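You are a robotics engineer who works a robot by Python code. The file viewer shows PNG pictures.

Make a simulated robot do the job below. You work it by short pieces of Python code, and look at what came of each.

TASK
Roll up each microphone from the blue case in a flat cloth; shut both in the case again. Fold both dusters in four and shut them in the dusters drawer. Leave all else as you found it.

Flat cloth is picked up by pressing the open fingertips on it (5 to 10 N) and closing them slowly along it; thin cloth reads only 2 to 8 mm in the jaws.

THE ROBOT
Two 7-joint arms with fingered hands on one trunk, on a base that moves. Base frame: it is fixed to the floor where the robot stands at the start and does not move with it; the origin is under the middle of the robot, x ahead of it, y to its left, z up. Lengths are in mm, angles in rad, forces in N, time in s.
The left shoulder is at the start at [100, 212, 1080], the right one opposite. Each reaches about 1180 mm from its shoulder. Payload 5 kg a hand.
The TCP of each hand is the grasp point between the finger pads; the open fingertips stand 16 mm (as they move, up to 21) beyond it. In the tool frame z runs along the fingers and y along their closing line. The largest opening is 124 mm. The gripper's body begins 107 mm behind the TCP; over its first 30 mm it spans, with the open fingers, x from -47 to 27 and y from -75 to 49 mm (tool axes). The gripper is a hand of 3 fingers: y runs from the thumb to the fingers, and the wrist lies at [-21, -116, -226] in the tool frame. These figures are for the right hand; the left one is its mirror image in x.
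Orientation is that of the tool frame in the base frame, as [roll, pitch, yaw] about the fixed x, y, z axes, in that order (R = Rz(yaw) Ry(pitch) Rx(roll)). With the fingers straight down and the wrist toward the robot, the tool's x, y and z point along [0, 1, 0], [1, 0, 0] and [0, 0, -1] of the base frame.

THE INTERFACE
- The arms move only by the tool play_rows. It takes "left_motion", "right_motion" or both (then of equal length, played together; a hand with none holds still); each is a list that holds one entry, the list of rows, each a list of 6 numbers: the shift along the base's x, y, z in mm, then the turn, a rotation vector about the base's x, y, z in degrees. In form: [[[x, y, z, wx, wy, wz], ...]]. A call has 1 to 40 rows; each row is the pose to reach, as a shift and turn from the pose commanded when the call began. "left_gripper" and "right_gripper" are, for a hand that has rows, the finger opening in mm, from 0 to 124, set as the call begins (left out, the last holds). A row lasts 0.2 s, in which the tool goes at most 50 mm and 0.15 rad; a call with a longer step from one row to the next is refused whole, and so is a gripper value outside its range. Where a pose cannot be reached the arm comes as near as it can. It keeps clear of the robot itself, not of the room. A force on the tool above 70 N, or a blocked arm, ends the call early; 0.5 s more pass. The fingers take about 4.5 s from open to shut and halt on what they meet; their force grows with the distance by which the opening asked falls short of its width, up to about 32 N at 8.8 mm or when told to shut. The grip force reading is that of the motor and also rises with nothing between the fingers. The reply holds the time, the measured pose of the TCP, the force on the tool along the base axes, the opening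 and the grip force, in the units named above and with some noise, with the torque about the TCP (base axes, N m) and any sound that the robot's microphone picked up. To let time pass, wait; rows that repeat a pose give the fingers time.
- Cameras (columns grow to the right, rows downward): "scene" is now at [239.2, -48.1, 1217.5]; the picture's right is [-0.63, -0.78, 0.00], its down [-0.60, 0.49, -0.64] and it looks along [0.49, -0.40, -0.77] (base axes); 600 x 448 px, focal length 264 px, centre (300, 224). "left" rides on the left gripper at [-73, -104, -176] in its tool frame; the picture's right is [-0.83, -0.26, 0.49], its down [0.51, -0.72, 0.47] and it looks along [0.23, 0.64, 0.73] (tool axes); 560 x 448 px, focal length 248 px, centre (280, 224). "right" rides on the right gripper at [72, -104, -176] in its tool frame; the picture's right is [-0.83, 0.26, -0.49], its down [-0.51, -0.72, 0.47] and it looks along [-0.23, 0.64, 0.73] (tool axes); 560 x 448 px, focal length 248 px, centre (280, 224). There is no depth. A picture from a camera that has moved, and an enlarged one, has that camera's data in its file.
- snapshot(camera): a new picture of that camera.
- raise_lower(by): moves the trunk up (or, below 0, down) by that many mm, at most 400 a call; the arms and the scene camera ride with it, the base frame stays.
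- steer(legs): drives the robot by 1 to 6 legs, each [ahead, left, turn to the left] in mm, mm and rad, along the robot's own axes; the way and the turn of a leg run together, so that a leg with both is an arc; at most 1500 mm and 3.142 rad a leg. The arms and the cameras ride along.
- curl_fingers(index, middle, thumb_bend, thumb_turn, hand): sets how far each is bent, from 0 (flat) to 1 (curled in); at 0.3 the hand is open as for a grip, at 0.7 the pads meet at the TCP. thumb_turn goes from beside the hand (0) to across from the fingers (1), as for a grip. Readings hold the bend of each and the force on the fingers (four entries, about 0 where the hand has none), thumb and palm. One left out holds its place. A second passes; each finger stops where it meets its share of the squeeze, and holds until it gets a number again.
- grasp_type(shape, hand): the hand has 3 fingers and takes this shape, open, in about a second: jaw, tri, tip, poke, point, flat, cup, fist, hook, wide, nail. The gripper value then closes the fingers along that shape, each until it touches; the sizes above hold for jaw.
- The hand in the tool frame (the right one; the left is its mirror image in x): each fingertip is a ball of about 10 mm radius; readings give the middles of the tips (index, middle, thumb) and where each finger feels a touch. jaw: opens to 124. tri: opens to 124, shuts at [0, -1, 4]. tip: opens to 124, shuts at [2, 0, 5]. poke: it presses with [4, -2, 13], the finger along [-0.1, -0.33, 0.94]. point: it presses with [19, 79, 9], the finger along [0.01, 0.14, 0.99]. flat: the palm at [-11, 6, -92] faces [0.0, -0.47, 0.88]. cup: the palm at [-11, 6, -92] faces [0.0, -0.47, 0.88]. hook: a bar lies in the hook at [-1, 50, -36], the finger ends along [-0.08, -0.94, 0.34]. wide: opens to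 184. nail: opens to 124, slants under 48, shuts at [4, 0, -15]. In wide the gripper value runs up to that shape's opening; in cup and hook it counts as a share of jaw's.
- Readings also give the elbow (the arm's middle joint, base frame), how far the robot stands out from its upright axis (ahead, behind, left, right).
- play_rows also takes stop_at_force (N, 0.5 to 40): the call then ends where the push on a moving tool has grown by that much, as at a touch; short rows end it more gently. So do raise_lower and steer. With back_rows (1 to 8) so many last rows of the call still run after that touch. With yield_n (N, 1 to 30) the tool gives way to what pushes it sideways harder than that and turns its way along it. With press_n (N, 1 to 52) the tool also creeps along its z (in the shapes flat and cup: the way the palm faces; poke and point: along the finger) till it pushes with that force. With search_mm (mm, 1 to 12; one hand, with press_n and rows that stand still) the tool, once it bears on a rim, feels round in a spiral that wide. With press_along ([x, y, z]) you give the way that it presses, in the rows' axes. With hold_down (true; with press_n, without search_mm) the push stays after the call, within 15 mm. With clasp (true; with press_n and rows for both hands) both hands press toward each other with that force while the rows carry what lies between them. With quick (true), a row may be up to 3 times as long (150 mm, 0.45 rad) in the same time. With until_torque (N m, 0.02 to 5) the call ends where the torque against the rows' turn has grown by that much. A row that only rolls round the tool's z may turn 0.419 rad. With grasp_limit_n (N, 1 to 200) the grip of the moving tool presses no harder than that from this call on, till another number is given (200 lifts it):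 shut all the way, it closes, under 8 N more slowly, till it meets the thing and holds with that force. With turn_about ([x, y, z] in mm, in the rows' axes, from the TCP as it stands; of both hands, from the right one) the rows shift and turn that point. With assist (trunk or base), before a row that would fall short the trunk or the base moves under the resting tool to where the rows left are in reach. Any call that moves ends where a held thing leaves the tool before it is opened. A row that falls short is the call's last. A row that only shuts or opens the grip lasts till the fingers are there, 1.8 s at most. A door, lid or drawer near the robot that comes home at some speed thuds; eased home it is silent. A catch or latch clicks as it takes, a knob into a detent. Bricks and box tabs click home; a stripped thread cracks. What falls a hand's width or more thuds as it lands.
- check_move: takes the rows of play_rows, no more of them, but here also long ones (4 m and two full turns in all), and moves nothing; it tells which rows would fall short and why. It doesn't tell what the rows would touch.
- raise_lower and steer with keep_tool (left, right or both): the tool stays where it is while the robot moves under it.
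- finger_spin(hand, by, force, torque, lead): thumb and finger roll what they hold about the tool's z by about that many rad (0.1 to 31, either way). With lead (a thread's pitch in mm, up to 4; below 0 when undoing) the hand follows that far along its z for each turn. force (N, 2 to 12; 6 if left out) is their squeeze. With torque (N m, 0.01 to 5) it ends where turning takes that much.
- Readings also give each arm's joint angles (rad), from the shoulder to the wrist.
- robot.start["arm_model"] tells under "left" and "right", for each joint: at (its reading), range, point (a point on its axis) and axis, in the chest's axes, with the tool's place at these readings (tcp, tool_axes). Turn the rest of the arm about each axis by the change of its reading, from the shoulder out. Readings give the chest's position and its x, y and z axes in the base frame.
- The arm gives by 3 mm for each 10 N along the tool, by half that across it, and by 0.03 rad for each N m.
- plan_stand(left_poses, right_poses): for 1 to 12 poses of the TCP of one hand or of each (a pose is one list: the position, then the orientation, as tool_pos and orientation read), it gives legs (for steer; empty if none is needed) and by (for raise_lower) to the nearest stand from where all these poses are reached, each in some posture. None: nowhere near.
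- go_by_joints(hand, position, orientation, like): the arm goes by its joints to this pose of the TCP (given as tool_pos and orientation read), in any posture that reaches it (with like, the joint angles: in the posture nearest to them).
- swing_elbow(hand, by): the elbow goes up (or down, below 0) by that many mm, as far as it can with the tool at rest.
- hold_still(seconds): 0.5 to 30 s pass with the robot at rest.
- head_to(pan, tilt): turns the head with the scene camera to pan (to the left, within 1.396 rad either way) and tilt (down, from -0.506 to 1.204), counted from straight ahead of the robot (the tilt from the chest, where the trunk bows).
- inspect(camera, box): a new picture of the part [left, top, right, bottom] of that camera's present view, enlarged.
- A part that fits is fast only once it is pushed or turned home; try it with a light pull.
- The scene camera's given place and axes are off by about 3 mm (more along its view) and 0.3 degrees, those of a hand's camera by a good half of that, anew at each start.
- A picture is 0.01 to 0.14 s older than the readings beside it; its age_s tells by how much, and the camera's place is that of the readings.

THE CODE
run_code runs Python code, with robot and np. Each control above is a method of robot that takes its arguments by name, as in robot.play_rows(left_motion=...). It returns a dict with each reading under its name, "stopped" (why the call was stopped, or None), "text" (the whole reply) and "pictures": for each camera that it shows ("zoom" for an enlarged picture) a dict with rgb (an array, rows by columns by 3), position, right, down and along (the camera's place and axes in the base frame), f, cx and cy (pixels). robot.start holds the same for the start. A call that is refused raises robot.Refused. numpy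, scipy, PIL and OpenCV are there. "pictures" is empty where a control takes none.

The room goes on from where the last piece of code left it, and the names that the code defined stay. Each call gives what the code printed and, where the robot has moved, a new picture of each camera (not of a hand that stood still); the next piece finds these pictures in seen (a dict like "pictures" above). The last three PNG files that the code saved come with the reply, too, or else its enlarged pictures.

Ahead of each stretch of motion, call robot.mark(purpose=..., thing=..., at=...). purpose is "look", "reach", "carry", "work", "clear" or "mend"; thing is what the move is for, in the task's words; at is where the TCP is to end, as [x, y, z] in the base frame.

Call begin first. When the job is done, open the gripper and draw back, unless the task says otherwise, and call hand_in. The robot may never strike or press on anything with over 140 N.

Request:
begin()

```text
The code runs in /workdir/runs/start0.
clock: 0.0
left_tool_pos: [740.2, -16.0, 851.3]
left_orientation: [3.136, 0.007, 1.572]
left_force: [0.0, 0.0, 0.0]
left_moment: [0.0, 0.0, 0.0]
left_width: 123.8
left_finger_force: 0.0
left_shape: jaw
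left_bend: [0.3, 0.3, 0.3, 0.97]
left_finger forces: [0.0, 0.0, 0.1, 0.0, 0.1, 0.1]
left_fingertips: [[-8.3, 70.8, 4.6], [16.1, 72.2, 4.9], [0.0, -71.7, 2.0]]
left_joint angles: [1.866, 0.51, -1.183, 1.99, 0.731, -1.709, 1.248]
left_elbow: [513.9, 416.2, 947.9]
right_tool_pos: [405.1, -560.1, 881.6]
right_orientation: [-3.141, -0.002, 1.573]
right_force: [0.0, 0.0, 0.0]
right_moment: [0.0, 0.0, 0.0]
right_width: 123.8
right_finger_force: 0.0
right_shape: jaw
right_bend: [0.3, 0.3, 0.3, 0.97]
right_finger forces: [0.1, 0.0, 0.0, 0.0, 0.0, 0.0]
right_fingertips: [[9.0, 70.8, 4.0], [-15.4, 71.5, 5.2], [0.1, -72.1, 1.8]]
right_joint angles: [1.047, 2.475, -1.052, 2.363, -0.841, 0.126, 2.812]
right_elbow: [-26.1, -532.1, 1414.0]
trunk travel left (down, up): [-269.0, 295.0]
robot x, y, heading: [1.9, 0.3, -0.003]
stands out: [830.0, 300.0, 500.0, 670.0]
chest position: [84.0, 0.1, 1092.1]
chest axes: [[0.8043, 0.0001, -0.5942], [-0.0001, 1.0, 0.0], [0.5942, 0.0001, 0.8043]]
head pan, tilt: [-0.681, 0.881]
at 0 s; pictures: scene, right, left
```

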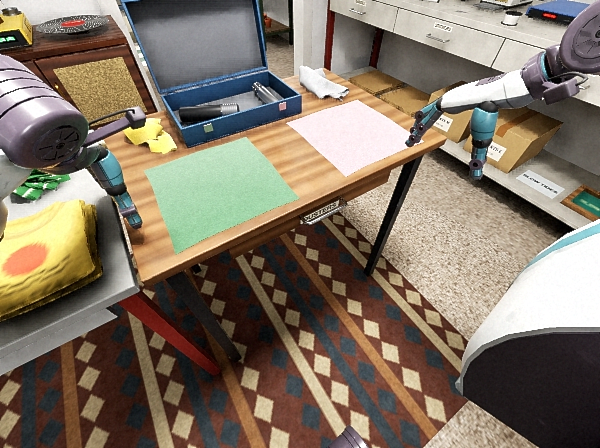

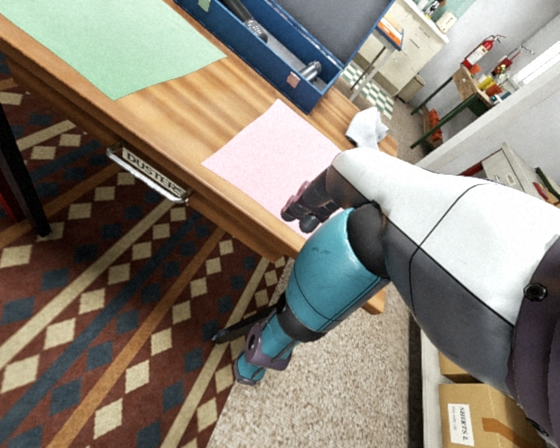

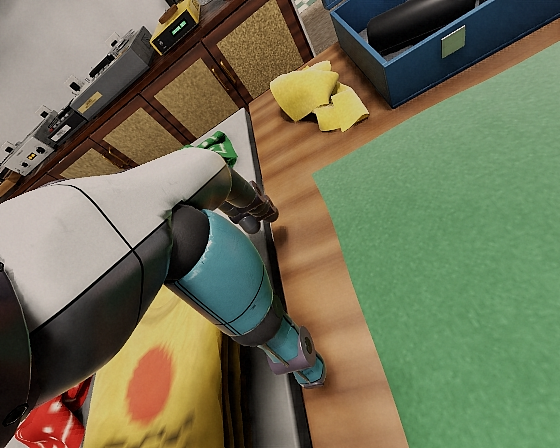

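```python
import json
print(robot.start.keys())
for k,v in robot.start['pictures'].items():
    print(k,{a:(b if a!='rgb' else b.shape) for a,b in v.items()})
print(robot.start['arm_model'])
from PIL import Image
r=robot.inspect(camera='scene',box=[110,0,350,180]); Image.fromarray(r['pictures']['zoom']['rgb']).save('a.png')
print(r['pictures']['zoom']['rgb'].shape, r['text'])
r=robot.inspect(camera='scene',box=[240,40,460,240]); Image.fromarray(r['pictures']['zoom']['rgb']).save('b.png')
r=robot.inspect(camera='scene',box=[90,90,330,290]); Image.fromarray(r['pictures']['zoom']['rgb']).save('c.png')
```

```text
dict_keys(['stopped', 'text', 'clock', 'left_tool_pos', 'left_orientation', 'left_force', 'left_moment', 'left_width', 'left_finger_force', 'left_shape', 'left_bend', 'left_finger forces', 'left_fingertips', 'left_joint angles', 'left_elbow', 'right_tool_pos', 'right_orientation', 'right_force', 'right_moment', 'right_width', 'right_finger_force', 'right_shape', 'right_bend', 'right_finger forces', 'right_fingertips', 'right_joint angles', 'right_elbow', 'trunk travel left (down, up)', 'robot x, y, heading', 'stands out', 'chest position', 'chest axes', 'head pan, tilt', 'pictures', 'arm_model'])
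scene {'position': array([ 239.2,  -48.1, 1217.5]), 'right': array([-0.629 , -0.7774,  0.    ]), 'down': array([-0.5996,  0.4851, -0.6366]), 'along': array([ 0.4949, -0.4004, -0.7712]), 'f': 264.3, 'cx': 300.0, 'cy': 224.0, 'age_s': 0.02, 'rgb': (448, 600, 3)}
right {'position': array([ 301.7, -488.1, 1057.7]), 'right': array([ 0.2623, -0.8305,  0.4913]), 'down': array([-0.7206, -0.5072, -0.4727]), 'along': array([ 0.6418, -0.2301, -0.7315]), 'f': 247.8, 'cx': 280.0, 'cy': 224.0, 'age_s': 0.032, 'rgb': (448, 560, 3)}
left {'position': array([ 636.5,  -87.1, 1027.9]), 'right': array([-0.2571, -0.8344, -0.4875]), 'down': array([-0.7206,  0.5017, -0.4785]), 'along': array([ 0.6439,  0.2282, -0.7303]), 'f': 247.8, 'cx': 280.0, 'cy': 224.0, 'age_s': 0.035, 'rgb': (448, 560, 3)}
{'left': {'at': [1.86523, 0.50911, -1.18351, 1.99055, 0.73147, -1.7092, 1.24808], 'range': [[-1.15192, 2.96706], [-0.40143, 2.56563], [-2.56563, 2.56563], [0.03491, 2.51327], [-2.86234, 2.86234], [-2.00713, 2.00713], [-3.00197, 3.00197]], 'point': [[20.0, 127.9, 0.0], [20.0, 211.7, 0.0], [139.9, 281.7, 36.4], [431.3, 415.9, 138.9], [456.9, 287.6, 203.4], [443.0, 6.3, 307.4], [495.8, 6.1, 292.0]], 'axis': [[0.0, -1.0, 0.0], [-0.2902, 0.0, 0.957], [-0.8356, -0.4874, -0.2534], [0.4449, -0.3297, -0.8327], [0.0462, 0.937, -0.3464], [-0.2664, -0.3226, -0.9083], [-0.9599, 0.0037, 0.2803]], 'slides': [False, False, False, False, False, False, False], 'tcp': [670.6, -16.2, 196.0], 'tool_axes': [[0.0019, 1.0, -0.0067], [0.8015, 0.0025, 0.5979], [0.5979, -0.0065, -0.8015]]}, 'right': {'at': [1.04685, 2.4747, -1.05313, 2.36387, -0.84195, 0.12566, 2.81103], 'range': [[-1.15192, 2.96706], [-0.40143, 2.56563], [-2.56563, 2.56563], [0.03491, 2.51327], [-2.86234, 2.86234], [-2.00713, 2.00713], [-3.00197, 3.00197]], 'point':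 [[20.0, -128.0, 0.0], [20.0, -211.7, 0.0], [-77.6, -300.5, 56.4], [-279.9, -532.2, 193.8], [-139.6, -570.6, 184.0], [156.2, -582.2, 133.5], [208.9, -582.0, 117.9]], 'axis': [[0.0, -1.0, 0.0], [-0.5003, 0.0, -0.8658], [-0.6803, -0.6185, 0.3931], [0.1698, 0.3888, 0.9055], [0.985, -0.0384, -0.1682], [0.0902, 0.9456, 0.3125], [0.9588, 0.0024, -0.284]], 'slides': [False, False, False, False, False, False, False], 'tcp': [383.4, -560.2, 21.2], 'tool_axes': [[-0.002, 1.0, 0.0014], [0.8038, 0.0008, 0.5949], [0.5949, 0.0023, -0.8038]]}}
(448, 600, 3) 2.49 times; it has an f, cx and cy of its own
at 0 s; pictures: a.png, b.png, c.png
```

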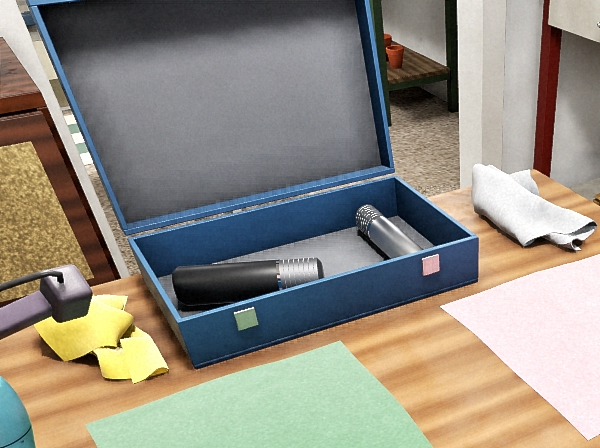

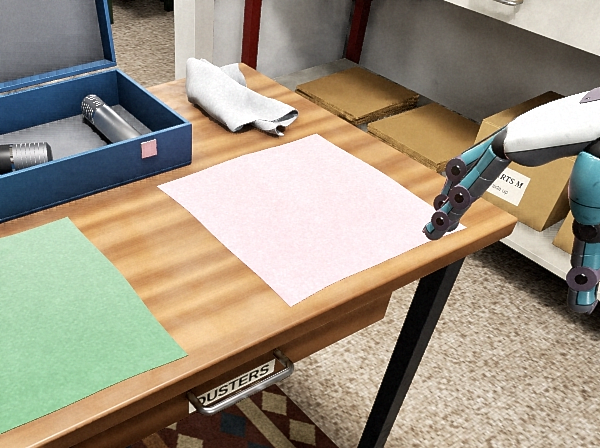

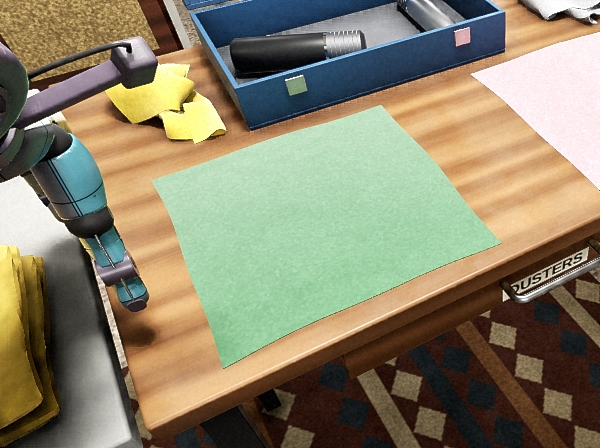

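```python
import cv2, pickle
from scipy.spatial.transform import Rotation as Rot
np.set_printoptions(precision=1, suppress=True)
def ray(p,u,v):
    d=np.array(p['along'])+np.array(p['right'])*(u-p['cx'])/p['f']+np.array(p['down'])*(v-p['cy'])/p['f']
    return np.array(p['position'],float), d/np.linalg.norm(d)
def onz(p,u,v,z):
    o,d=ray(p,u,v); return o+d*(z-o[2])/d[2]
def tri(*obs):
    A=np.zeros((3,3));b=np.zeros(3);rs=[]
    for p,u,v in obs:
        o,d=ray(p,u,v);M=np.eye(3)-np.outer(d,d);A+=M;b+=M@o;rs.append((o,M))
    X=np.linalg.solve(A,b)
    return X,np.array([np.linalg.norm(M@(X-o)) for o,M in rs])
def proj(p,X):
    d=np.array(X,float)-p['position'];z=d@p['along']
    return np.array([p['cx']+p['f']*(d@p['right'])/z,p['cy']+p['f']*(d@p['down'])/z])
def zoom(cam,box,name=None):
    p=robot.inspect(camera=cam,box=[int(b) for b in box])['pictures']['zoom']
    if name: Image.fromarray(p['rgb']).save(name)
    return p
S0=robot.start['pictures']
zl=zoom('left',[250,0,560,248],'a.png')
zr=zoom('right',[100,0,420,256],'b.png')
zs=zoom('scene',[0,0,300,224],'c.png')
```

```text
at 0 s; pictures: a.png, b.png, c.png
```

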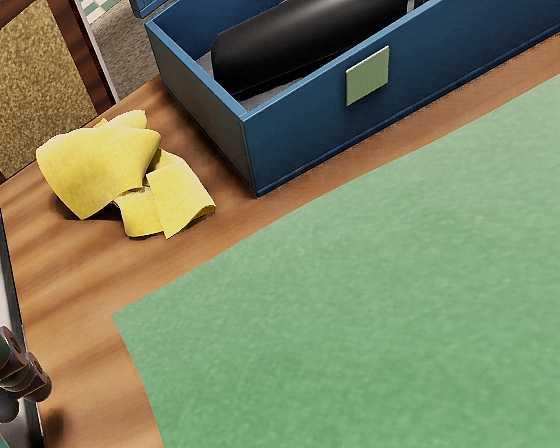

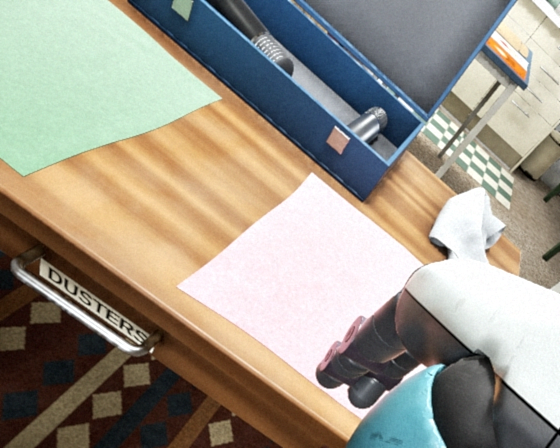

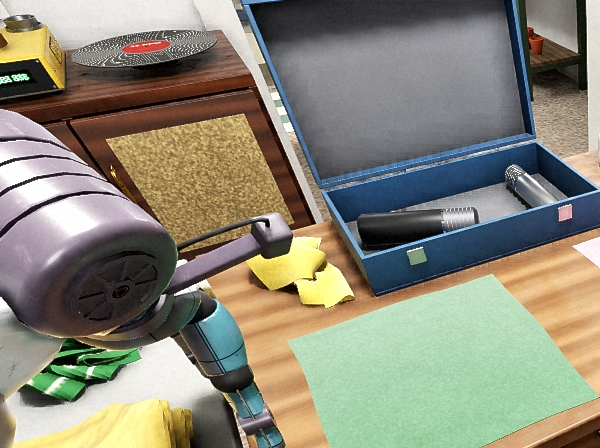

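```python
za=zoom('scene',[110,0,350,180]); zb=zoom('scene',[240,40,460,240]); zc=zoom('scene',[90,90,330,290])
P={}
def T(n,*o):
    X,e=tri(*o);P[n]=X;print(n,X,e)
T('green far left',(zc,152,180),(zl,112,315))
T('green far right',(zc,382,105),(zr,221,98))
T('green near right',(zc,501,243),(zr,24,175))
T('pink far left',(zb,157,186),(zr,312,172))
T('pink near left',(zb,291,306),(zr,177,287))
T('case FL bottom',(za,194,368),(zl,257,196))
T('case FL top',(za,178,322),(zl,243,118))
T('case BL top',(za,127,238),(zl,145,23))
T('case FR top',(za,478,237),(zr,388,165))
T('case FR bottom',(za,478,282),(zr,363,201))
T('case BR top',(za,395,174),(zr,425,123))
T('green tag',(za,246,320),(zl,367,75))
T('pink tag',(za,431,265),(zr,338,139))
T('handle L',(zb,205,411),(zr,16,270))
T('handle R',(zb,290,368),(zr,140,351))
T('blk head',(za,322,268),(zr,290,68))
T('silver head',(za,363,210),(zr,381,113))
```

```text
green far left [894.8 -77.4 790.5] [3. 3.]
green far right [ 837.8 -342.7  803.2] [3.7 3.7]
green near right [ 560.  -307.8  802.9] [2.1 2.1]
pink far left [ 827.2 -471.8  803. ] [3.7 3.7]
pink near left [ 545.1 -436.8  805.1] [2.9 2.9]
case FL bottom [ 882.3 -194.2  816.9] [4. 4.]
case FL top [ 872.3 -191.8  874.9] [3.6 3.6]
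case BL top [1033.3 -208.4  889.3] [0. 0.]
case FR top [ 842.9 -542.2  857.7] [4.1 4.1]
case FR bottom [ 842.8 -542.7  804. ] [2.8 2.8]
case BR top [1057.6 -571.8  857. ] [4.5 4.5]
green tag [ 868.2 -255.8  855.8] [4.1 4.1]
pink tag [ 849.9 -477.9  842.4] [3.4 3.4]
handle L [ 539.5 -316.5  727.6] [3.3 3.3]
handle R [ 527.5 -431.4  730.1] [1.9 1.9]
blk head [ 934.6 -381.7  838.3] [1.5 1.5]
silver head [1044.7 -508.6  832.4] [3.4 3.4]
at 0 s; pictures: 008_zoom.png, 009_zoom.png, 010_zoom.png
```

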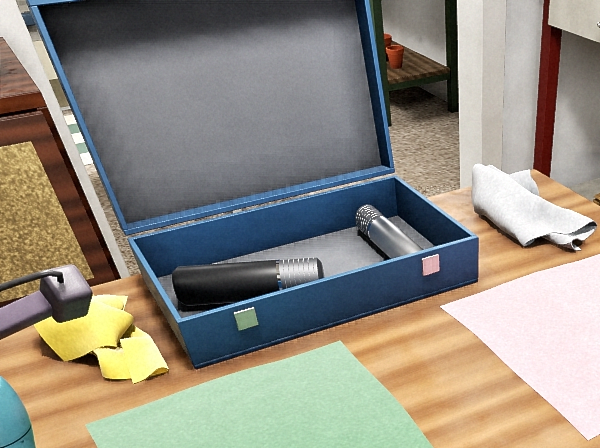

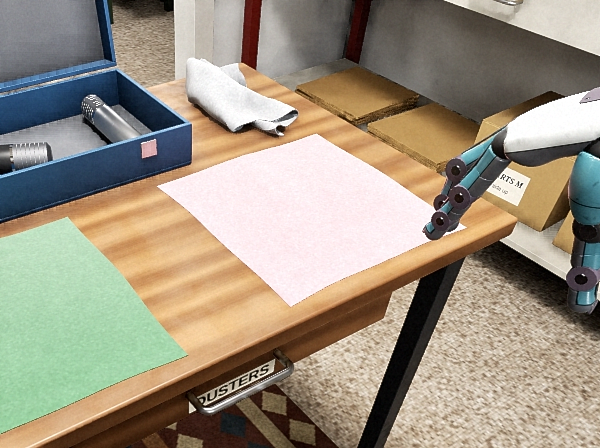

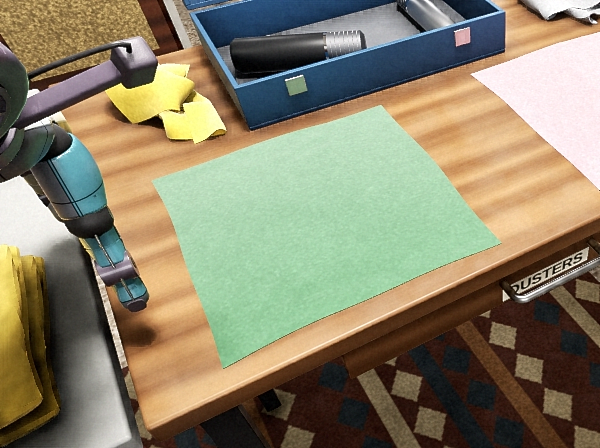

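```python
from PIL import ImageDraw
def ortho(ps,z,x0,x1,y0,y1,s=1.0,name=None,grid=50):
    # image up = +x, left = +y
    if isinstance(ps,dict): ps=[ps]
    H=int((x1-x0)*s);W=int((y1-y0)*s)
    xs=x1-(np.arange(H)+.5)/s; ys=y1-(np.arange(W)+.5)/s
    X,Y=np.meshgrid(xs,ys,indexing='ij')
    out=np.zeros((H,W,3),np.uint8)
    for p in ps:
        D=np.stack([X,Y,np.full_like(X,z)],-1)-p['position']
        zz=D@p['along']
        u=p['cx']+p['f']*(D@p['right'])/zz-.5; v=p['cy']+p['f']*(D@p['down'])/zz-.5
        im=cv2.remap(p['rgb'],u.astype(np.float32),v.astype(np.float32),cv2.INTER_CUBIC)
        m=(zz>0)&(u>=0)&(v>=0)&(u<p['rgb'].shape[1]-1)&(v<p['rgb'].shape[0]-1)
        out[m]=im[m]
    I=Image.fromarray(out)
    if grid:
        d=ImageDraw.Draw(I,'RGBA')
        for x in range(int(np.ceil(x0/grid))*grid,int(x1),grid):
            d.line([(0,(x1-x)*s),(W,(x1-x)*s)],fill=(0,0,255,60)); d.text((2,(x1-x)*s-11),str(x),fill=(255,0,0,255))
        for y in range(int(np.ceil(y0/grid))*grid,int(y1),grid):
            d.line([((y1-y)*s,0),((y1-y)*s,H)],fill=(0,0,255,60)); d.text(((y1-y)*s+2,2),str(y),fill=(255,0,0,255))
    if name: I.save(name)
    return out
ZT=802
ortho([S0['scene'],za,zb,zc],ZT,400,1250,-900,150,1.0,'a.png');
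ortho([S0['right'],zr],ZT,400,1250,-900,150,1.0,'b.png');
ortho([S0['left'],zl],ZT,550,1150,-450,150,1.5,'c.png');
```

```text
at 0 s; pictures: a.png, b.png, c.png
```

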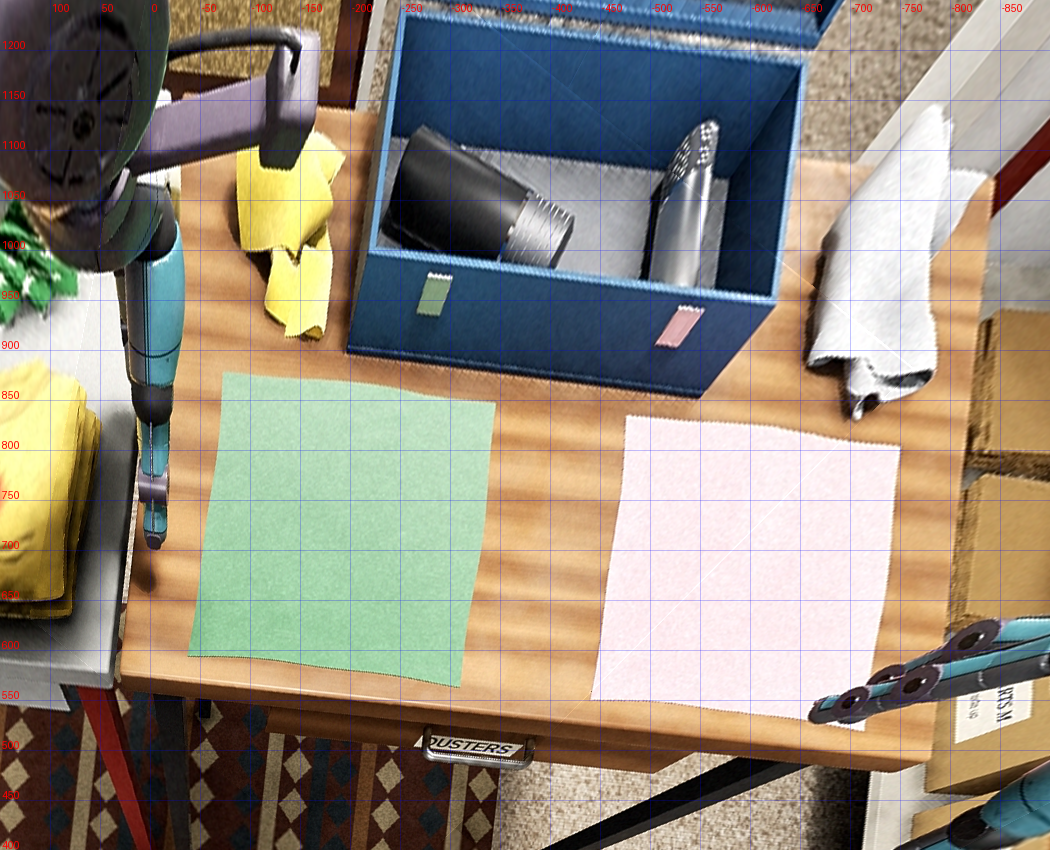

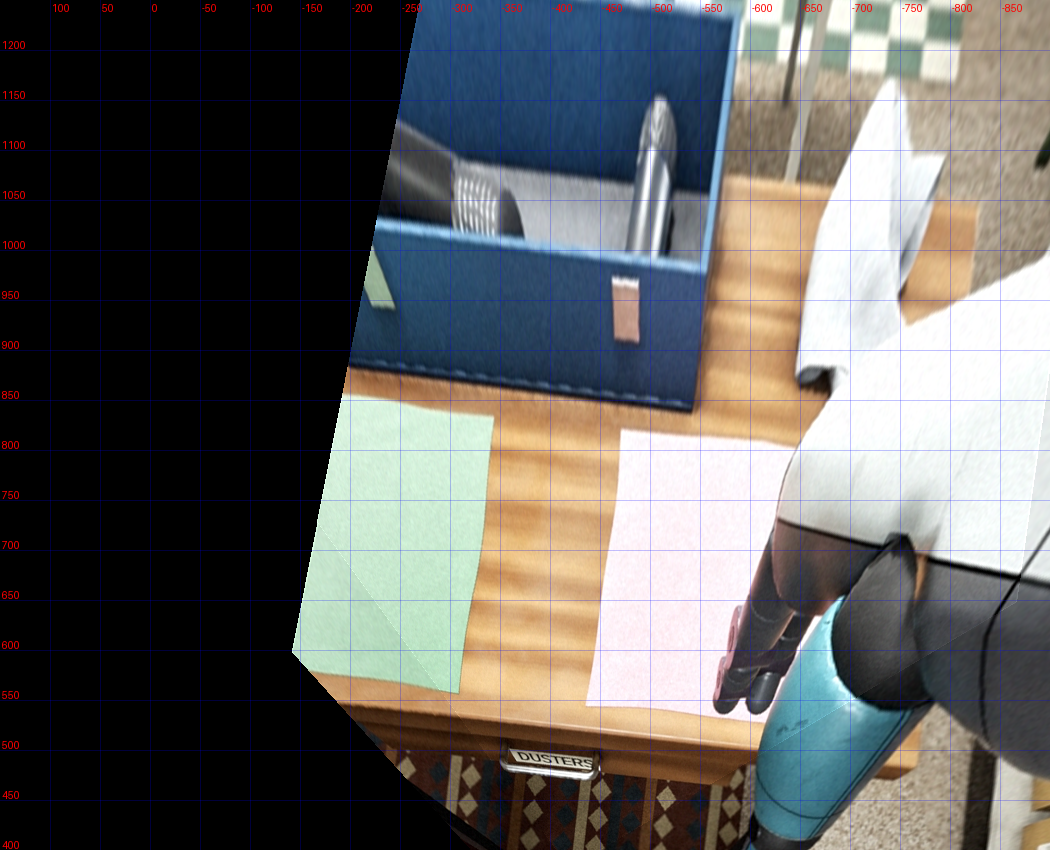

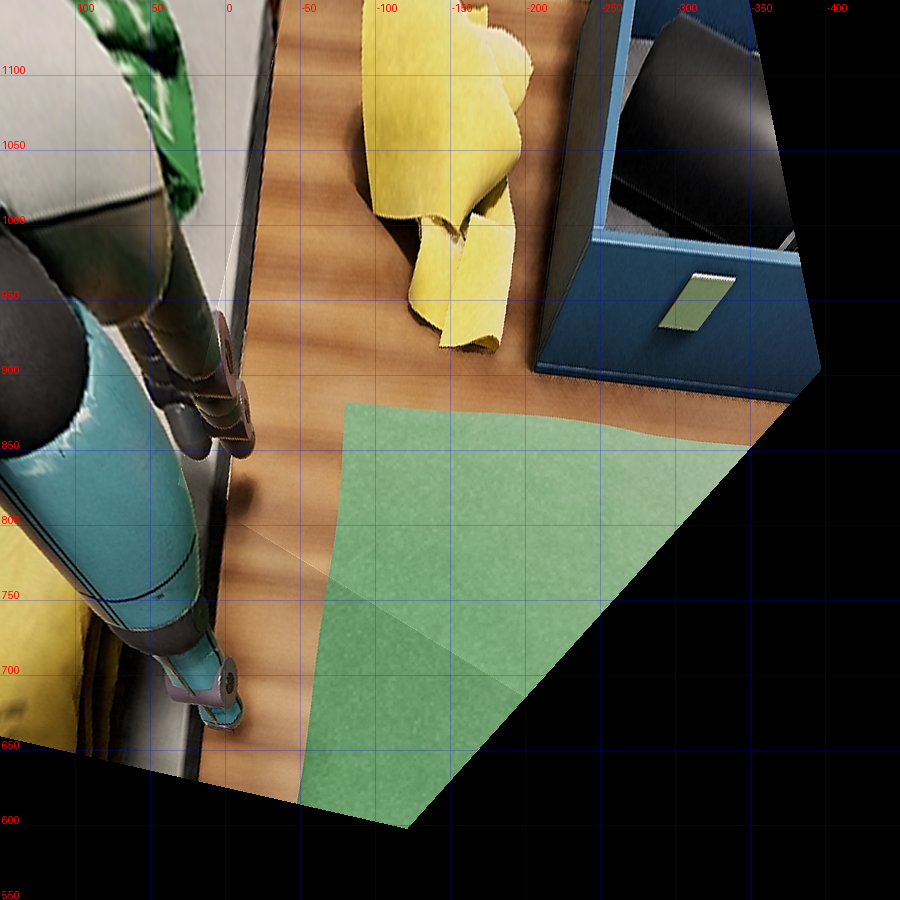

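```python
s=S0['scene']
for n,(u,v) in dict(legFR=(367,274),legFL=(236,360),redleg=(214,374),sh1=(440,152),sh2=(500,185),sh3=(570,228)).items():
    print(n,onz(s,u,v,0),onz(s,u,v,150))
r=S0['right']
for n,(u,v) in dict(legFR=(215,340),legFL=(43,232),sh1=(418,330),sh2=(425,440)).items():
    print(n,onz(r,u,v,0),onz(r,u,v,150))
zoom('scene',[330,0,600,260],'a.png');
zoom('scene',[0,140,300,448],'b.png');
zoom('scene',[290,50,360,110],'c.png');
```

```text
legFR [ 542.4 -738.6    0. ] [ 505.  -653.5  150. ]
legFL [614.5  -6.6   0. ] [568.2 -11.7 150. ]
redleg [625.4  89.4   0. ] [577.9  72.4 150. ]
sh1 [  901.3 -1971.4     0. ] [  819.7 -1734.5   150. ]
sh2 [  432.3 -1954.1     0. ] [  408.5 -1719.3   150. ]
sh3 [   -5.2 -1899.3     0. ] [   24.9 -1671.2   150. ]
legFR [ 532.2 -732.3    0. ] [ 499.5 -697.6  150. ]
legFL [621.3 -11.8   0. ] [576.  -79.4 150. ]
sh1 [ 1070.2 -1945.5     0. ] [  961.2 -1738.8   150. ]
sh2 [  508.2 -1919.1     0. ] [  478.9 -1716.1   150. ]
at 0 s; pictures: a.png, b.png, c.png
```

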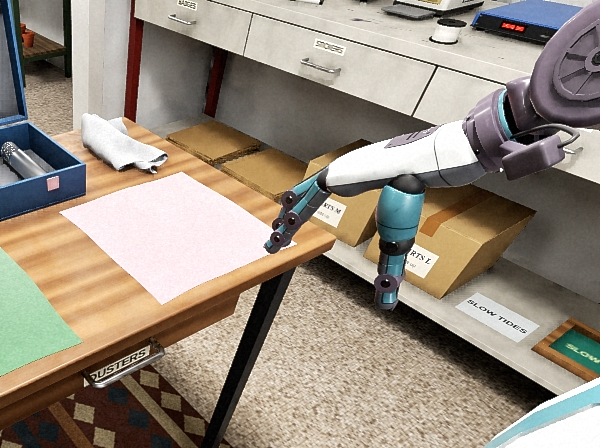

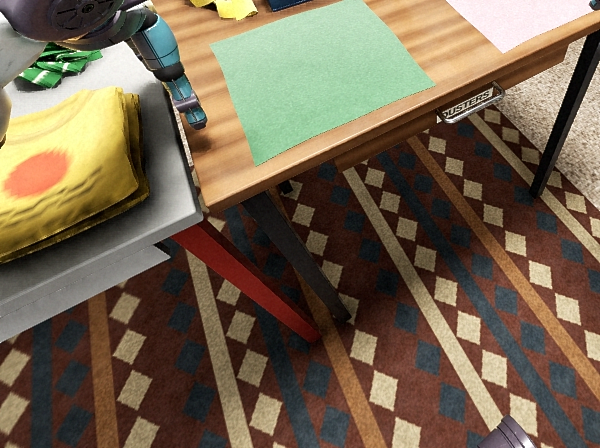

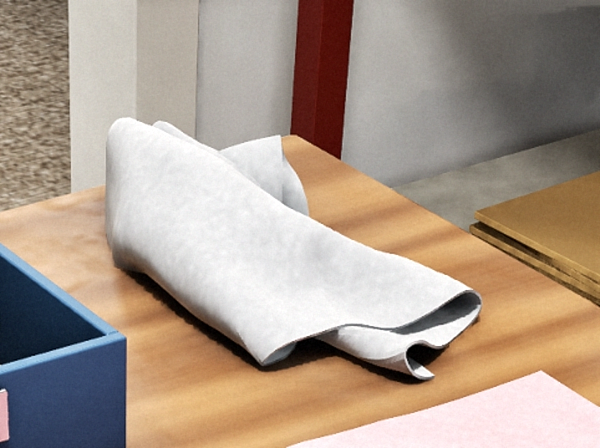

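```python
import time, os
from scipy.optimize import least_squares
AM=robot.start['arm_model']
ST=dict(robot.start)
def upd(r):
    for k,v in r.items():
        if k not in('pictures',): ST[k]=v
    return r
def fk(h,q,cp=None,ca=None,full=False):
    m=AM[h]; R=np.eye(3); t=np.zeros(3); pts=[]
    for i in range(7):
        p=np.array(m['point'][i]); a=np.array(m['axis'][i]); a=a/np.linalg.norm(a)
        pts.append(R@p+t)
        Ri=Rot.from_rotvec(a*(q[i]-m['at'][i])).as_matrix()
        t=t+R@(p-Ri@p); R=R@Ri
    pos=R@np.array(m['tcp'])+t; Rt=R@np.array(m['tool_axes']).T
    cp=np.array(ST['chest position'] if cp is None else cp); C=np.array(ST['chest axes'] if ca is None else ca).T
    if full: return C@pos+cp, C@Rt, [C@p+cp for p in pts]
    return C@pos+cp, C@Rt
for h in('left','right'):
    p,R,pts=fk(h,ST[h+'_joint angles'],full=True);print(p,np.round(R,2).tolist(),np.array(pts))
def RofO(o): return Rot.from_euler('xyz',o).as_matrix()
def OofR(R): return Rot.from_matrix(R).as_euler('xyz').tolist()
def ik(h,pos,R,q0,cp=None,ca=None,w=0.02):
    lo,hi=np.array(AM[h]['range']).T; q0=np.clip(q0,lo+.02,hi-.02)
    def f(q):
        p,Rq=fk(h,q,cp,ca)
        return np.r_[(p-pos)/100,Rot.from_matrix(Rq@R.T).as_rotvec()*3,w*(q-q0)]
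    s=least_squares(f,q0,bounds=(lo+.01,hi-.01))
    return s.x,np.linalg.norm(s.fun[:6])
print(onz(s,350,435,100),onz(s,350,435,200))
print(robot.check_move(left_motion=[[[0,-100,100,0,0,0]]])['text'])
print([m for m in dir(robot) if not m.startswith('_')])
```

```text
[740.6 -15.3 851.9] [[-0.0, 1.0, 0.01], [1.0, 0.0, -0.01], [-0.01, 0.01, -1.0]] [[ 100.1  128.  1080.2]
 [ 100.1  211.8 1080.2]
 [ 218.1  281.9 1038.4]
 [ 513.3  416.4  947.9]
 [ 572.4  288.2  984.7]
 [ 623.4    7.  1076.6]
 [ 656.8    6.9 1032.9]]
[ 405.6 -560.4  882. ] [[0.0, 1.0, 0.0], [1.0, -0.0, 0.0], [0.0, 0.0, -1.0]] [[ 100.1 -127.9 1080.2]
 [ 100.1 -211.6 1080.2]
 [  55.1 -300.4 1183.6]
 [ -26.  -532.  1414.4]
 [  81.2 -570.5 1323.3]
 [ 289.3 -582.3 1107.2]
 [ 322.5 -582.1 1063.4]]
[ 149.4 -188.   100. ] [ 157.5 -175.5  200. ]
every row is in reach
left fingertips at the last pose, as now bent (base frame): [[811.0, -125.0, 948.0], [812.0, -100.0, 947.0], [668.0, -116.0, 949.0]]
['Refused', 'start']
at 0 s; pictures: scene
```

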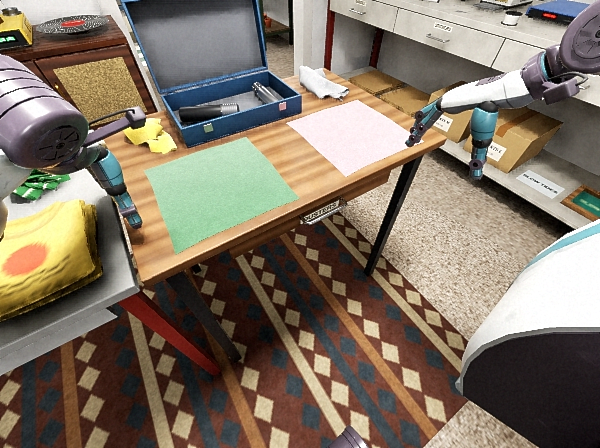

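```python
robot.mark(purpose='reach',thing='microphones in the blue case',at=[740,-16,1051])
r=upd(robot.raise_lower(by=200)); print(r['text'])
```

```text
clock: 3.1
left_tool_pos: [740.1, -16.1, 1049.4]
left_orientation: [3.138, 0.005, 1.572]
left_force: [0.3, -0.3, -0.1]
left_moment: [0.07, 0.05, 0.01]
left_width: 123.8
left_finger_force: 0.1
left_shape: jaw
left_bend: [0.3, 0.3, 0.3, 0.97]
left_finger forces: [0.0, 0.1, 0.1, 0.0, 0.0, 0.0]
left_fingertips: [[-8.3, 70.8, 4.6], [16.1, 72.2, 4.9], [0.0, -71.7, 2.0]]
left_joint angles: [1.375, 0.321, -0.82, 1.89, 0.468, -1.845, 0.913]
left_elbow: [454.9, 338.1, 1034.0]
right_tool_pos: [405.3, -559.4, 1080.7]
right_orientation: [3.136, -0.005, 1.571]
right_force: [0.0, -0.2, 0.1]
right_moment: [0.03, 0.01, 0.02]
right_width: 123.8
right_finger_force: 0.1
right_shape: jaw
right_bend: [0.3, 0.3, 0.3, 0.97]
right_finger forces: [0.1, 0.0, 0.0, 0.0, 0.1, 0.0]
right_fingertips: [[9.0, 70.8, 4.0], [-15.4, 71.5, 5.2], [0.1, -72.1, 1.8]]
right_joint angles: [0.634, 2.498, -0.939, 2.32, 0.223, 0.072, 1.841]
right_elbow: [3.0, -522.1, 1639.1]
trunk travel left (down, up): [-469.0, 95.0]
robot x, y, heading: [2.0, 0.3, -0.003]
stands out: [830.0, 260.0, 430.0, 670.0]
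chest position: [43.7, 0.2, 1285.9]
chest axes: [[0.916, 0.0001, -0.4011], [-0.0001, 1.0, -0.0002], [0.4011, 0.0002, 0.916]]
head pan, tilt: [-0.681, 0.881]
at 3 s; pictures: scene, right, left
```

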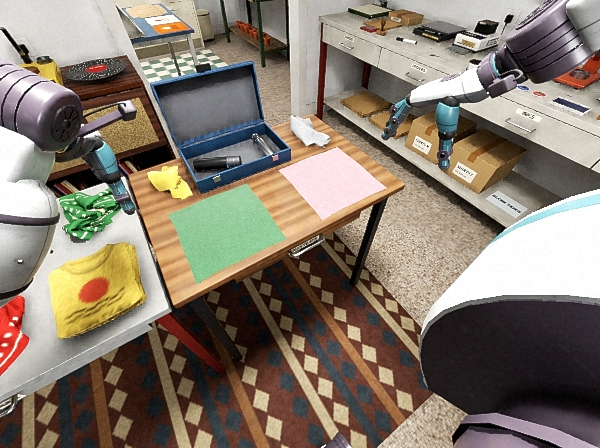

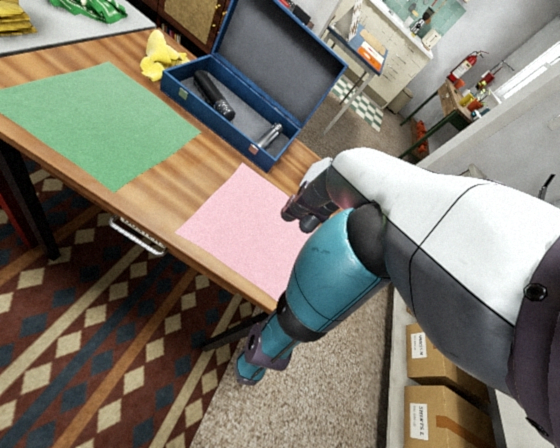

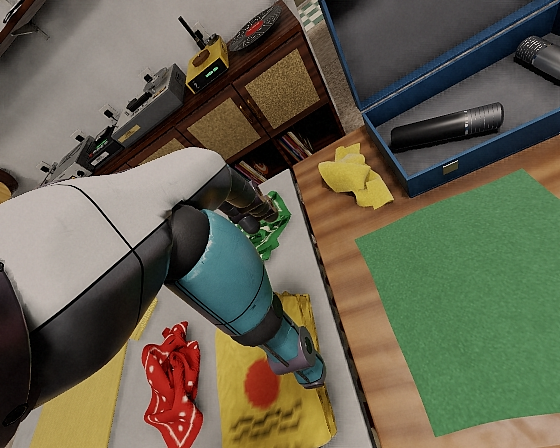

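```python
S1=dict(seen)
z1=zoom('scene',[120,50,420,320]); 
z1l=zoom('left',[300,20,560,228],'b.png')
z1r=zoom('right',[120,0,360,192],'c.png')
ortho([z1],ZT,400,1250,-900,150,1.0,'a.png');
print(z1['position'])
```

```text
[ 179.1  -47.9 1430.5]
at 3 s; pictures: b.png, c.png, a.png
```

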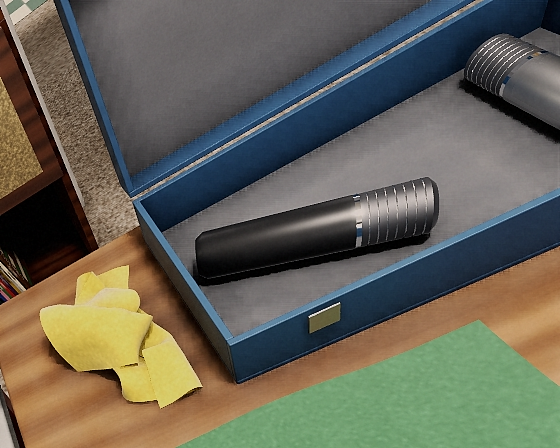

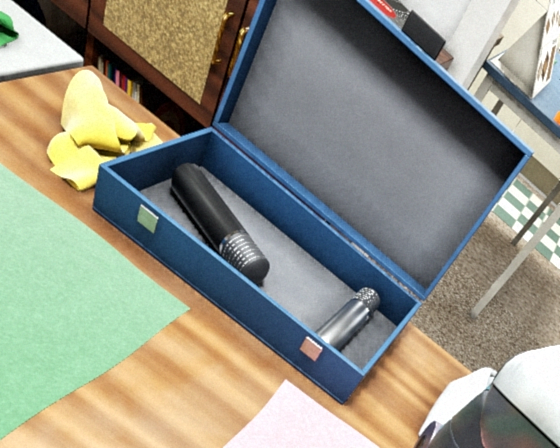

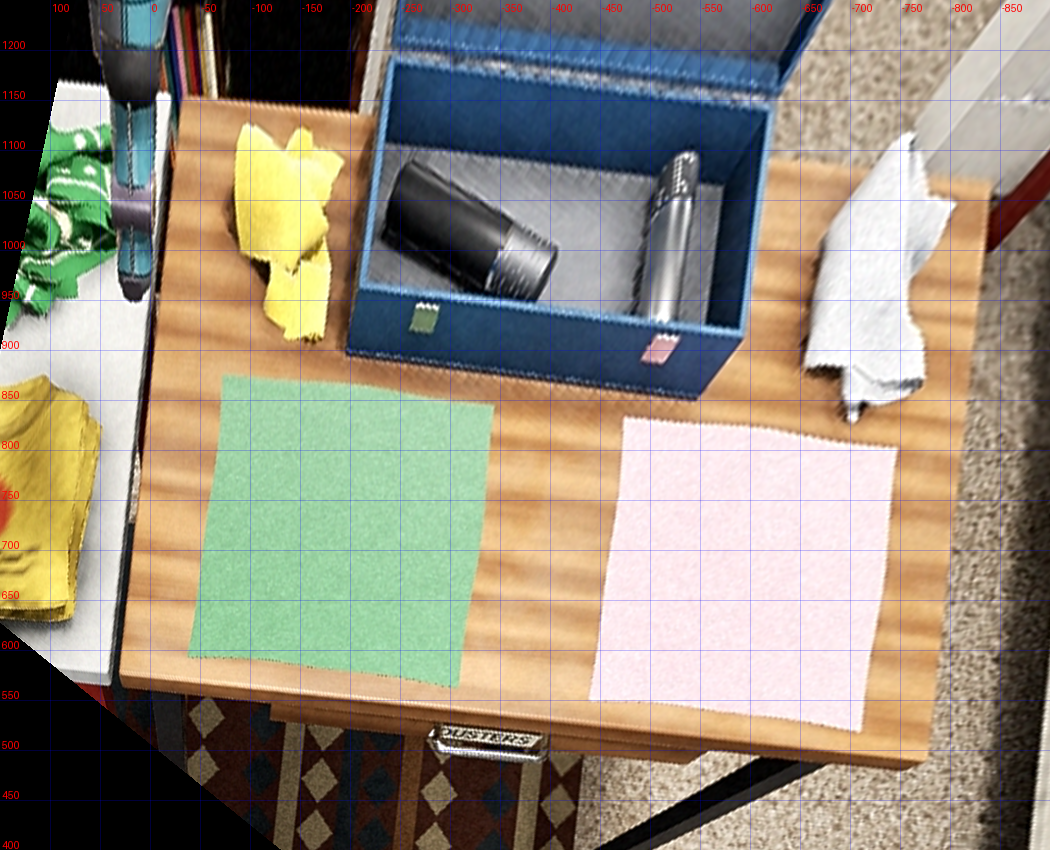

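```python
print(np.round(S1['scene']['along'],3).tolist(),np.round(S1['scene']['right'],3).tolist())
robot.mark(purpose='reach',thing='microphones in the blue case',at=[807,-419,1050])
r=upd(robot.steer(legs=[[89,-322,-0.101]]))
r=upd(robot.head_to(pan=0,tilt=0.88)); print(r['text'])
p=r['pictures']['scene'];print(p['position'],np.round(p['along'],3).tolist())
```

```text
[0.495, -0.4, -0.771] [-0.629, -0.777, 0.0]
clock: 7.8
left_tool_pos: [807.2, -411.5, 1051.2]
left_orientation: [3.138, 0.005, 1.473]
left_force: [0.1, -0.1, -0.1]
left_moment: [0.02, 0.01, 0.01]
left_width: 123.8
left_finger_force: 0.2
left_shape: jaw
left_bend: [0.3, 0.3, 0.3, 0.97]
left_finger forces: [0.0, 0.0, 0.0, 0.0, 0.1, 0.1]
left_fingertips: [[-8.3, 70.8, 4.6], [16.1, 72.2, 4.9], [0.0, -71.7, 2.0]]
left_joint angles: [1.377, 0.321, -0.82, 1.89, 0.468, -1.847, 0.913]
left_elbow: [559.2, -31.0, 1034.8]
right_tool_pos: [421.0, -920.2, 1081.7]
right_orientation: [3.142, 0.001, 1.473]
right_force: [-0.1, 0.1, -0.1]
right_moment: [-0.02, -0.02, -0.01]
right_width: 123.8
right_finger_force: 0.0
right_shape: jaw
right_bend: [0.3, 0.3, 0.3, 0.97]
right_finger forces: [0.1, 0.0, 0.0, 0.0, 0.0, 0.0]
right_fingertips: [[9.0, 70.8, 4.0], [-15.4, 71.5, 5.2], [0.1, -72.1, 1.8]]
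right_joint angles: [0.627, 2.503, -0.934, 2.32, 0.225, 0.07, 1.845]
right_elbow: [27.0, -841.1, 1641.0]
trunk travel left (down, up): [-469.0, 94.0]
robot x, y, heading: [74.0, -321.5, -0.099]
stands out: [830.0, 260.0, 430.0, 670.0]
chest position: [116.1, -327.0, 1286.3]
chest axes: [[0.9117, -0.09, -0.4008], [0.0981, 0.9952, -0.0001], [0.3989, -0.0392, 0.9162]]
head pan, tilt: [0.0, 0.881]
Traceback (most recent call last):
  File "code9", line 5, in <module>
    p=r['pictures']['scene'];print(p['position'],np.round(p['along'],3).tolist())
      ~~~~~~~~~~~~~^^^^^^^^^
KeyError: 'scene'
at 8 s; pictures: scene, right, left
```

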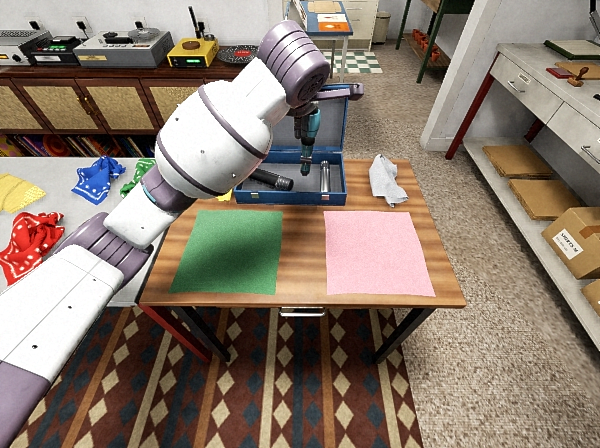

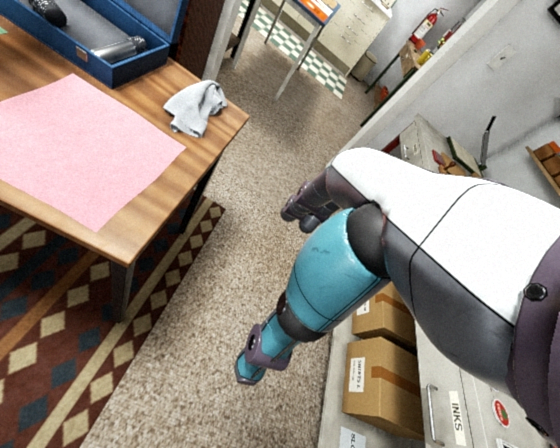

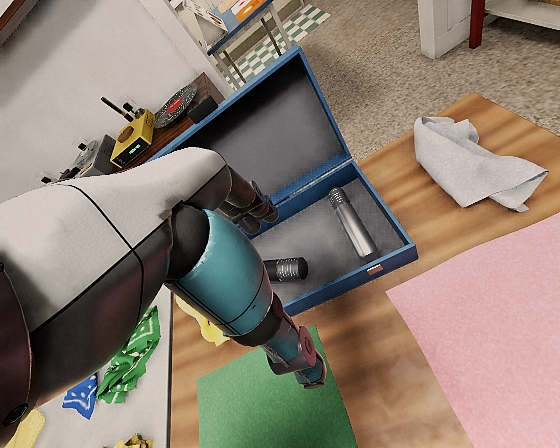

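```python
YAW=-0.1035; RT=Rot.from_euler('z',YAW).as_matrix(); OT=np.array([532.,-374.,802.])
def toT(p): return RT.T@(np.array(p,float)-OT)
def toB(p): return RT@np.array(p,float)+OT
def cT(p):
    if p.get('T'): return p
    q=dict(p); q['position']=toT(p['position'])
    for k in('right','down','along'): q[k]=RT.T@np.array(p[k])
    q['T']=True; return q
def zoom(cam,box,name=None):
    p=robot.inspect(camera=cam,box=[int(round(b)) for b in box])['pictures']['zoom']
    if name: Image.fromarray(p['rgb']).save(name)
    return cT(p)
S2={k:cT(v) for k,v in seen.items()}
print(S2['scene']['position'],np.round(S2['scene']['along'],3).tolist())
z2=zoom('scene',[225,110,365,215],'a.png')
z2l=zoom('left',[240,140,440,320],'b.png')
z2r=zoom('right',[0,0,180,144],'c.png')
z1=cT(z1);z1l=cT(z1l);z1r=cT(z1r);za=cT(za);zb=cT(zb);zc=cT(zc);zl=cT(zl);zr=cT(zr)
```

```text
[-266.4    4.5  628.5] [0.637, 0.003, -0.771]
at 8 s; pictures: a.png, b.png, c.png
```

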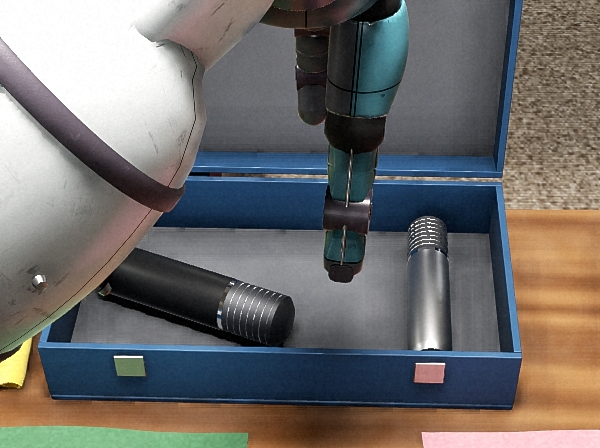

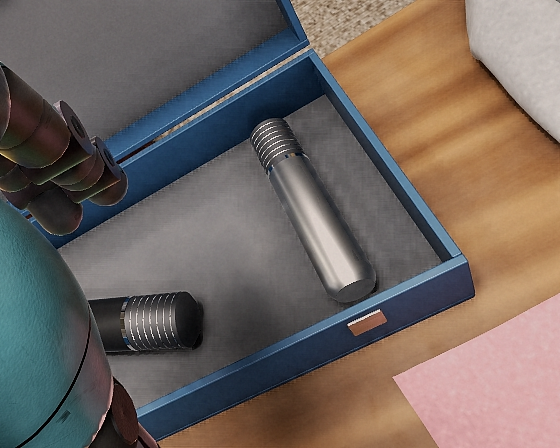

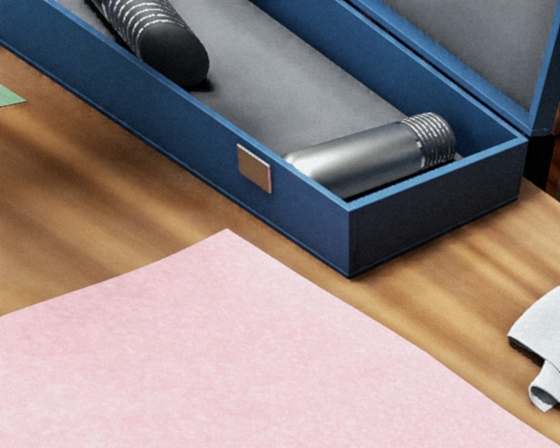

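```python
T('case FR top',(z2,521,358),(z2l,469,262),(z2r,351,210))
T('case FR bot',(z2,513,409),(z2l,475,297),(z2r,351,278))
T('case BR top',(z2,502,183),(z2l,313,48),(z2r,528,139))
T('case FL top',(z2,38,347),(z1l,232,346),(z1r,101,165))
T('case FL bot',(z2,51,399),(z1l,237,384),(z1r,93,208))
T('case BL top',(z1l,133,200),(z1r,213,127))
T('pink far left',(z2,421,432),(z2l,393,376),(z2r,228,228))
T('green far right',(z2,248,433),(z2r,26,100),(z1l,479,320),(z1r,190,309))
T('floor BR',(z2,489,233),(z2l,326,95))
T('lid TR',(S2['left'],299,45),(z1r,532,153),(S2['scene'],349,84))
T('lid BR',(z2,503,177),(z2l,309,45),(z2r,527,136))
def drawcyl(p,a,b,r,name=None,im=None):
    I=im or Image.fromarray(p['rgb']); d=ImageDraw.Draw(I)
    a=np.array(a,float);b=np.array(b,float);ax=(b-a)/np.linalg.norm(b-a);e1=np.cross(ax,[0,0,1]);e1/=np.linalg.norm(e1);e2=np.cross(ax,e1)
    pts=[proj(p,c+r*(np.cos(t)*e1+np.sin(t)*e2)) for c in(a,b) for t in np.linspace(0,6.283,48)]
    hull=cv2.convexHull(np.array(pts,np.float32))[:,0]
    d.line([tuple(x) for x in hull]+[tuple(hull[0])],fill=(255,0,0))
    if name:I.save(name)
    return I
T('blk ring',(z2,230,305),(z2l,127,323),(z1l,359,221))
T('blk head',(z2,284,320),(z2l,192,320),(z1l,436,203))
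T('blk tail',(z1l,199,258),(z1r,184,178))
T('sil head',(z2,427,230),(z2l,268,131),(z2r,448,136))
T('sil tail',(z2l,351,284),(z2r,290,185))
```

```text
case FR top [ 329.  -140.8   53.7] [2.8 5.8 4.7]
case FR bot [ 329.1 -140.9   -0.1] [1.8 5.2 4.7]
case BR top [ 540.2 -146.6   55.1] [2.2 7.5 6.9]
case FL top [337.5 210.4  56.8] [4.6 7.3 5.6]
case FL bot [338.4 211.5   3. ] [4.4 8.1 5.1]
case BL top [551.3 202.3  57.6] [7.4 7.4]
pink far left [307.1 -70.3  -2.9] [2.6 6.2 5.3]
green far right [302.2  59.1   1.5] [ 3.2  4.3 10.2  5.5]
floor BR [ 552.9 -145.1   -6.8] [3.3 3.3]
lid TR [ 629.5 -150.7  253.8] [7.6 8.7 2.9]
lid BR [ 541.2 -145.8   58.6] [2.2 7.4 8.8]
blk ring [413.   76.1  38.5] [6.9 3.5 4. ]
blk head [394.8  31.2  35.9] [6.5 3.9 4.4]
blk tail [466.  179.8  26.4] [8. 8.]
sil head [526.1 -85.2  17.1] [2.3 5.3 3.9]
sil tail [362.3 -77.6  17.9] [9.4 9.4]
at 8 s; pictures: none, as the robot has not moved
```

```python
def planeview(ps,o,eu,ev,u0,u1,v0,v1,s=3,name=None,grid=20):
    if isinstance(ps,dict): ps=[ps]
    W=int((u1-u0)*s);H=int((v1-v0)*s)
    U,V=np.meshgrid(u0+(np.arange(W)+.5)/s,v0+(np.arange(H)+.5)/s)
    X=np.array(o)+U[...,None]*np.array(eu)+V[...,None]*np.array(ev)
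    out=np.zeros((H,W,3),np.uint8)
    for p in ps:
        D=X-p['position'];zz=D@p['along']
        u=p['cx']+p['f']*(D@p['right'])/zz-.5; v=p['cy']+p['f']*(D@p['down'])/zz-.5
        im=cv2.remap(p['rgb'],u.astype(np.float32),v.astype(np.float32),cv2.INTER_CUBIC)
        m=(zz>0)&(u>=0)&(v>=0)&(u<p['rgb'].shape[1]-1)&(v<p['rgb'].shape[0]-1); out[m]=im[m]
    I=Image.fromarray(out);d=ImageDraw.Draw(I,'RGBA')
    for a in range(int(np.ceil(u0/grid))*grid,int(u1),grid):
        d.line([((a-u0)*s,0),((a-u0)*s,H)],fill=(0,255,0,70));d.text(((a-u0)*s+2,2),str(a),fill=(255,0,0,255))
    for a in range(int(np.ceil(v0/grid))*grid,int(v1),grid):
        d.line([(0,(a-v0)*s),(W,(a-v0)*s)],fill=(0,255,0,70));d.text((2,(a-v0)*s+1),str(a),fill=(255,0,0,255))
    if name:I.save(name)
    return I
o=toT(robot.start['right_tool_pos']);Rr=RT.T@RofO(robot.start['right_orientation'])
planeview([cT(S0['scene']),zb],o,Rr[:,1],Rr[:,2],-200,120,-280,40,2.5,'a.png');
```

```text
at 8 s; pictures: a.png
```

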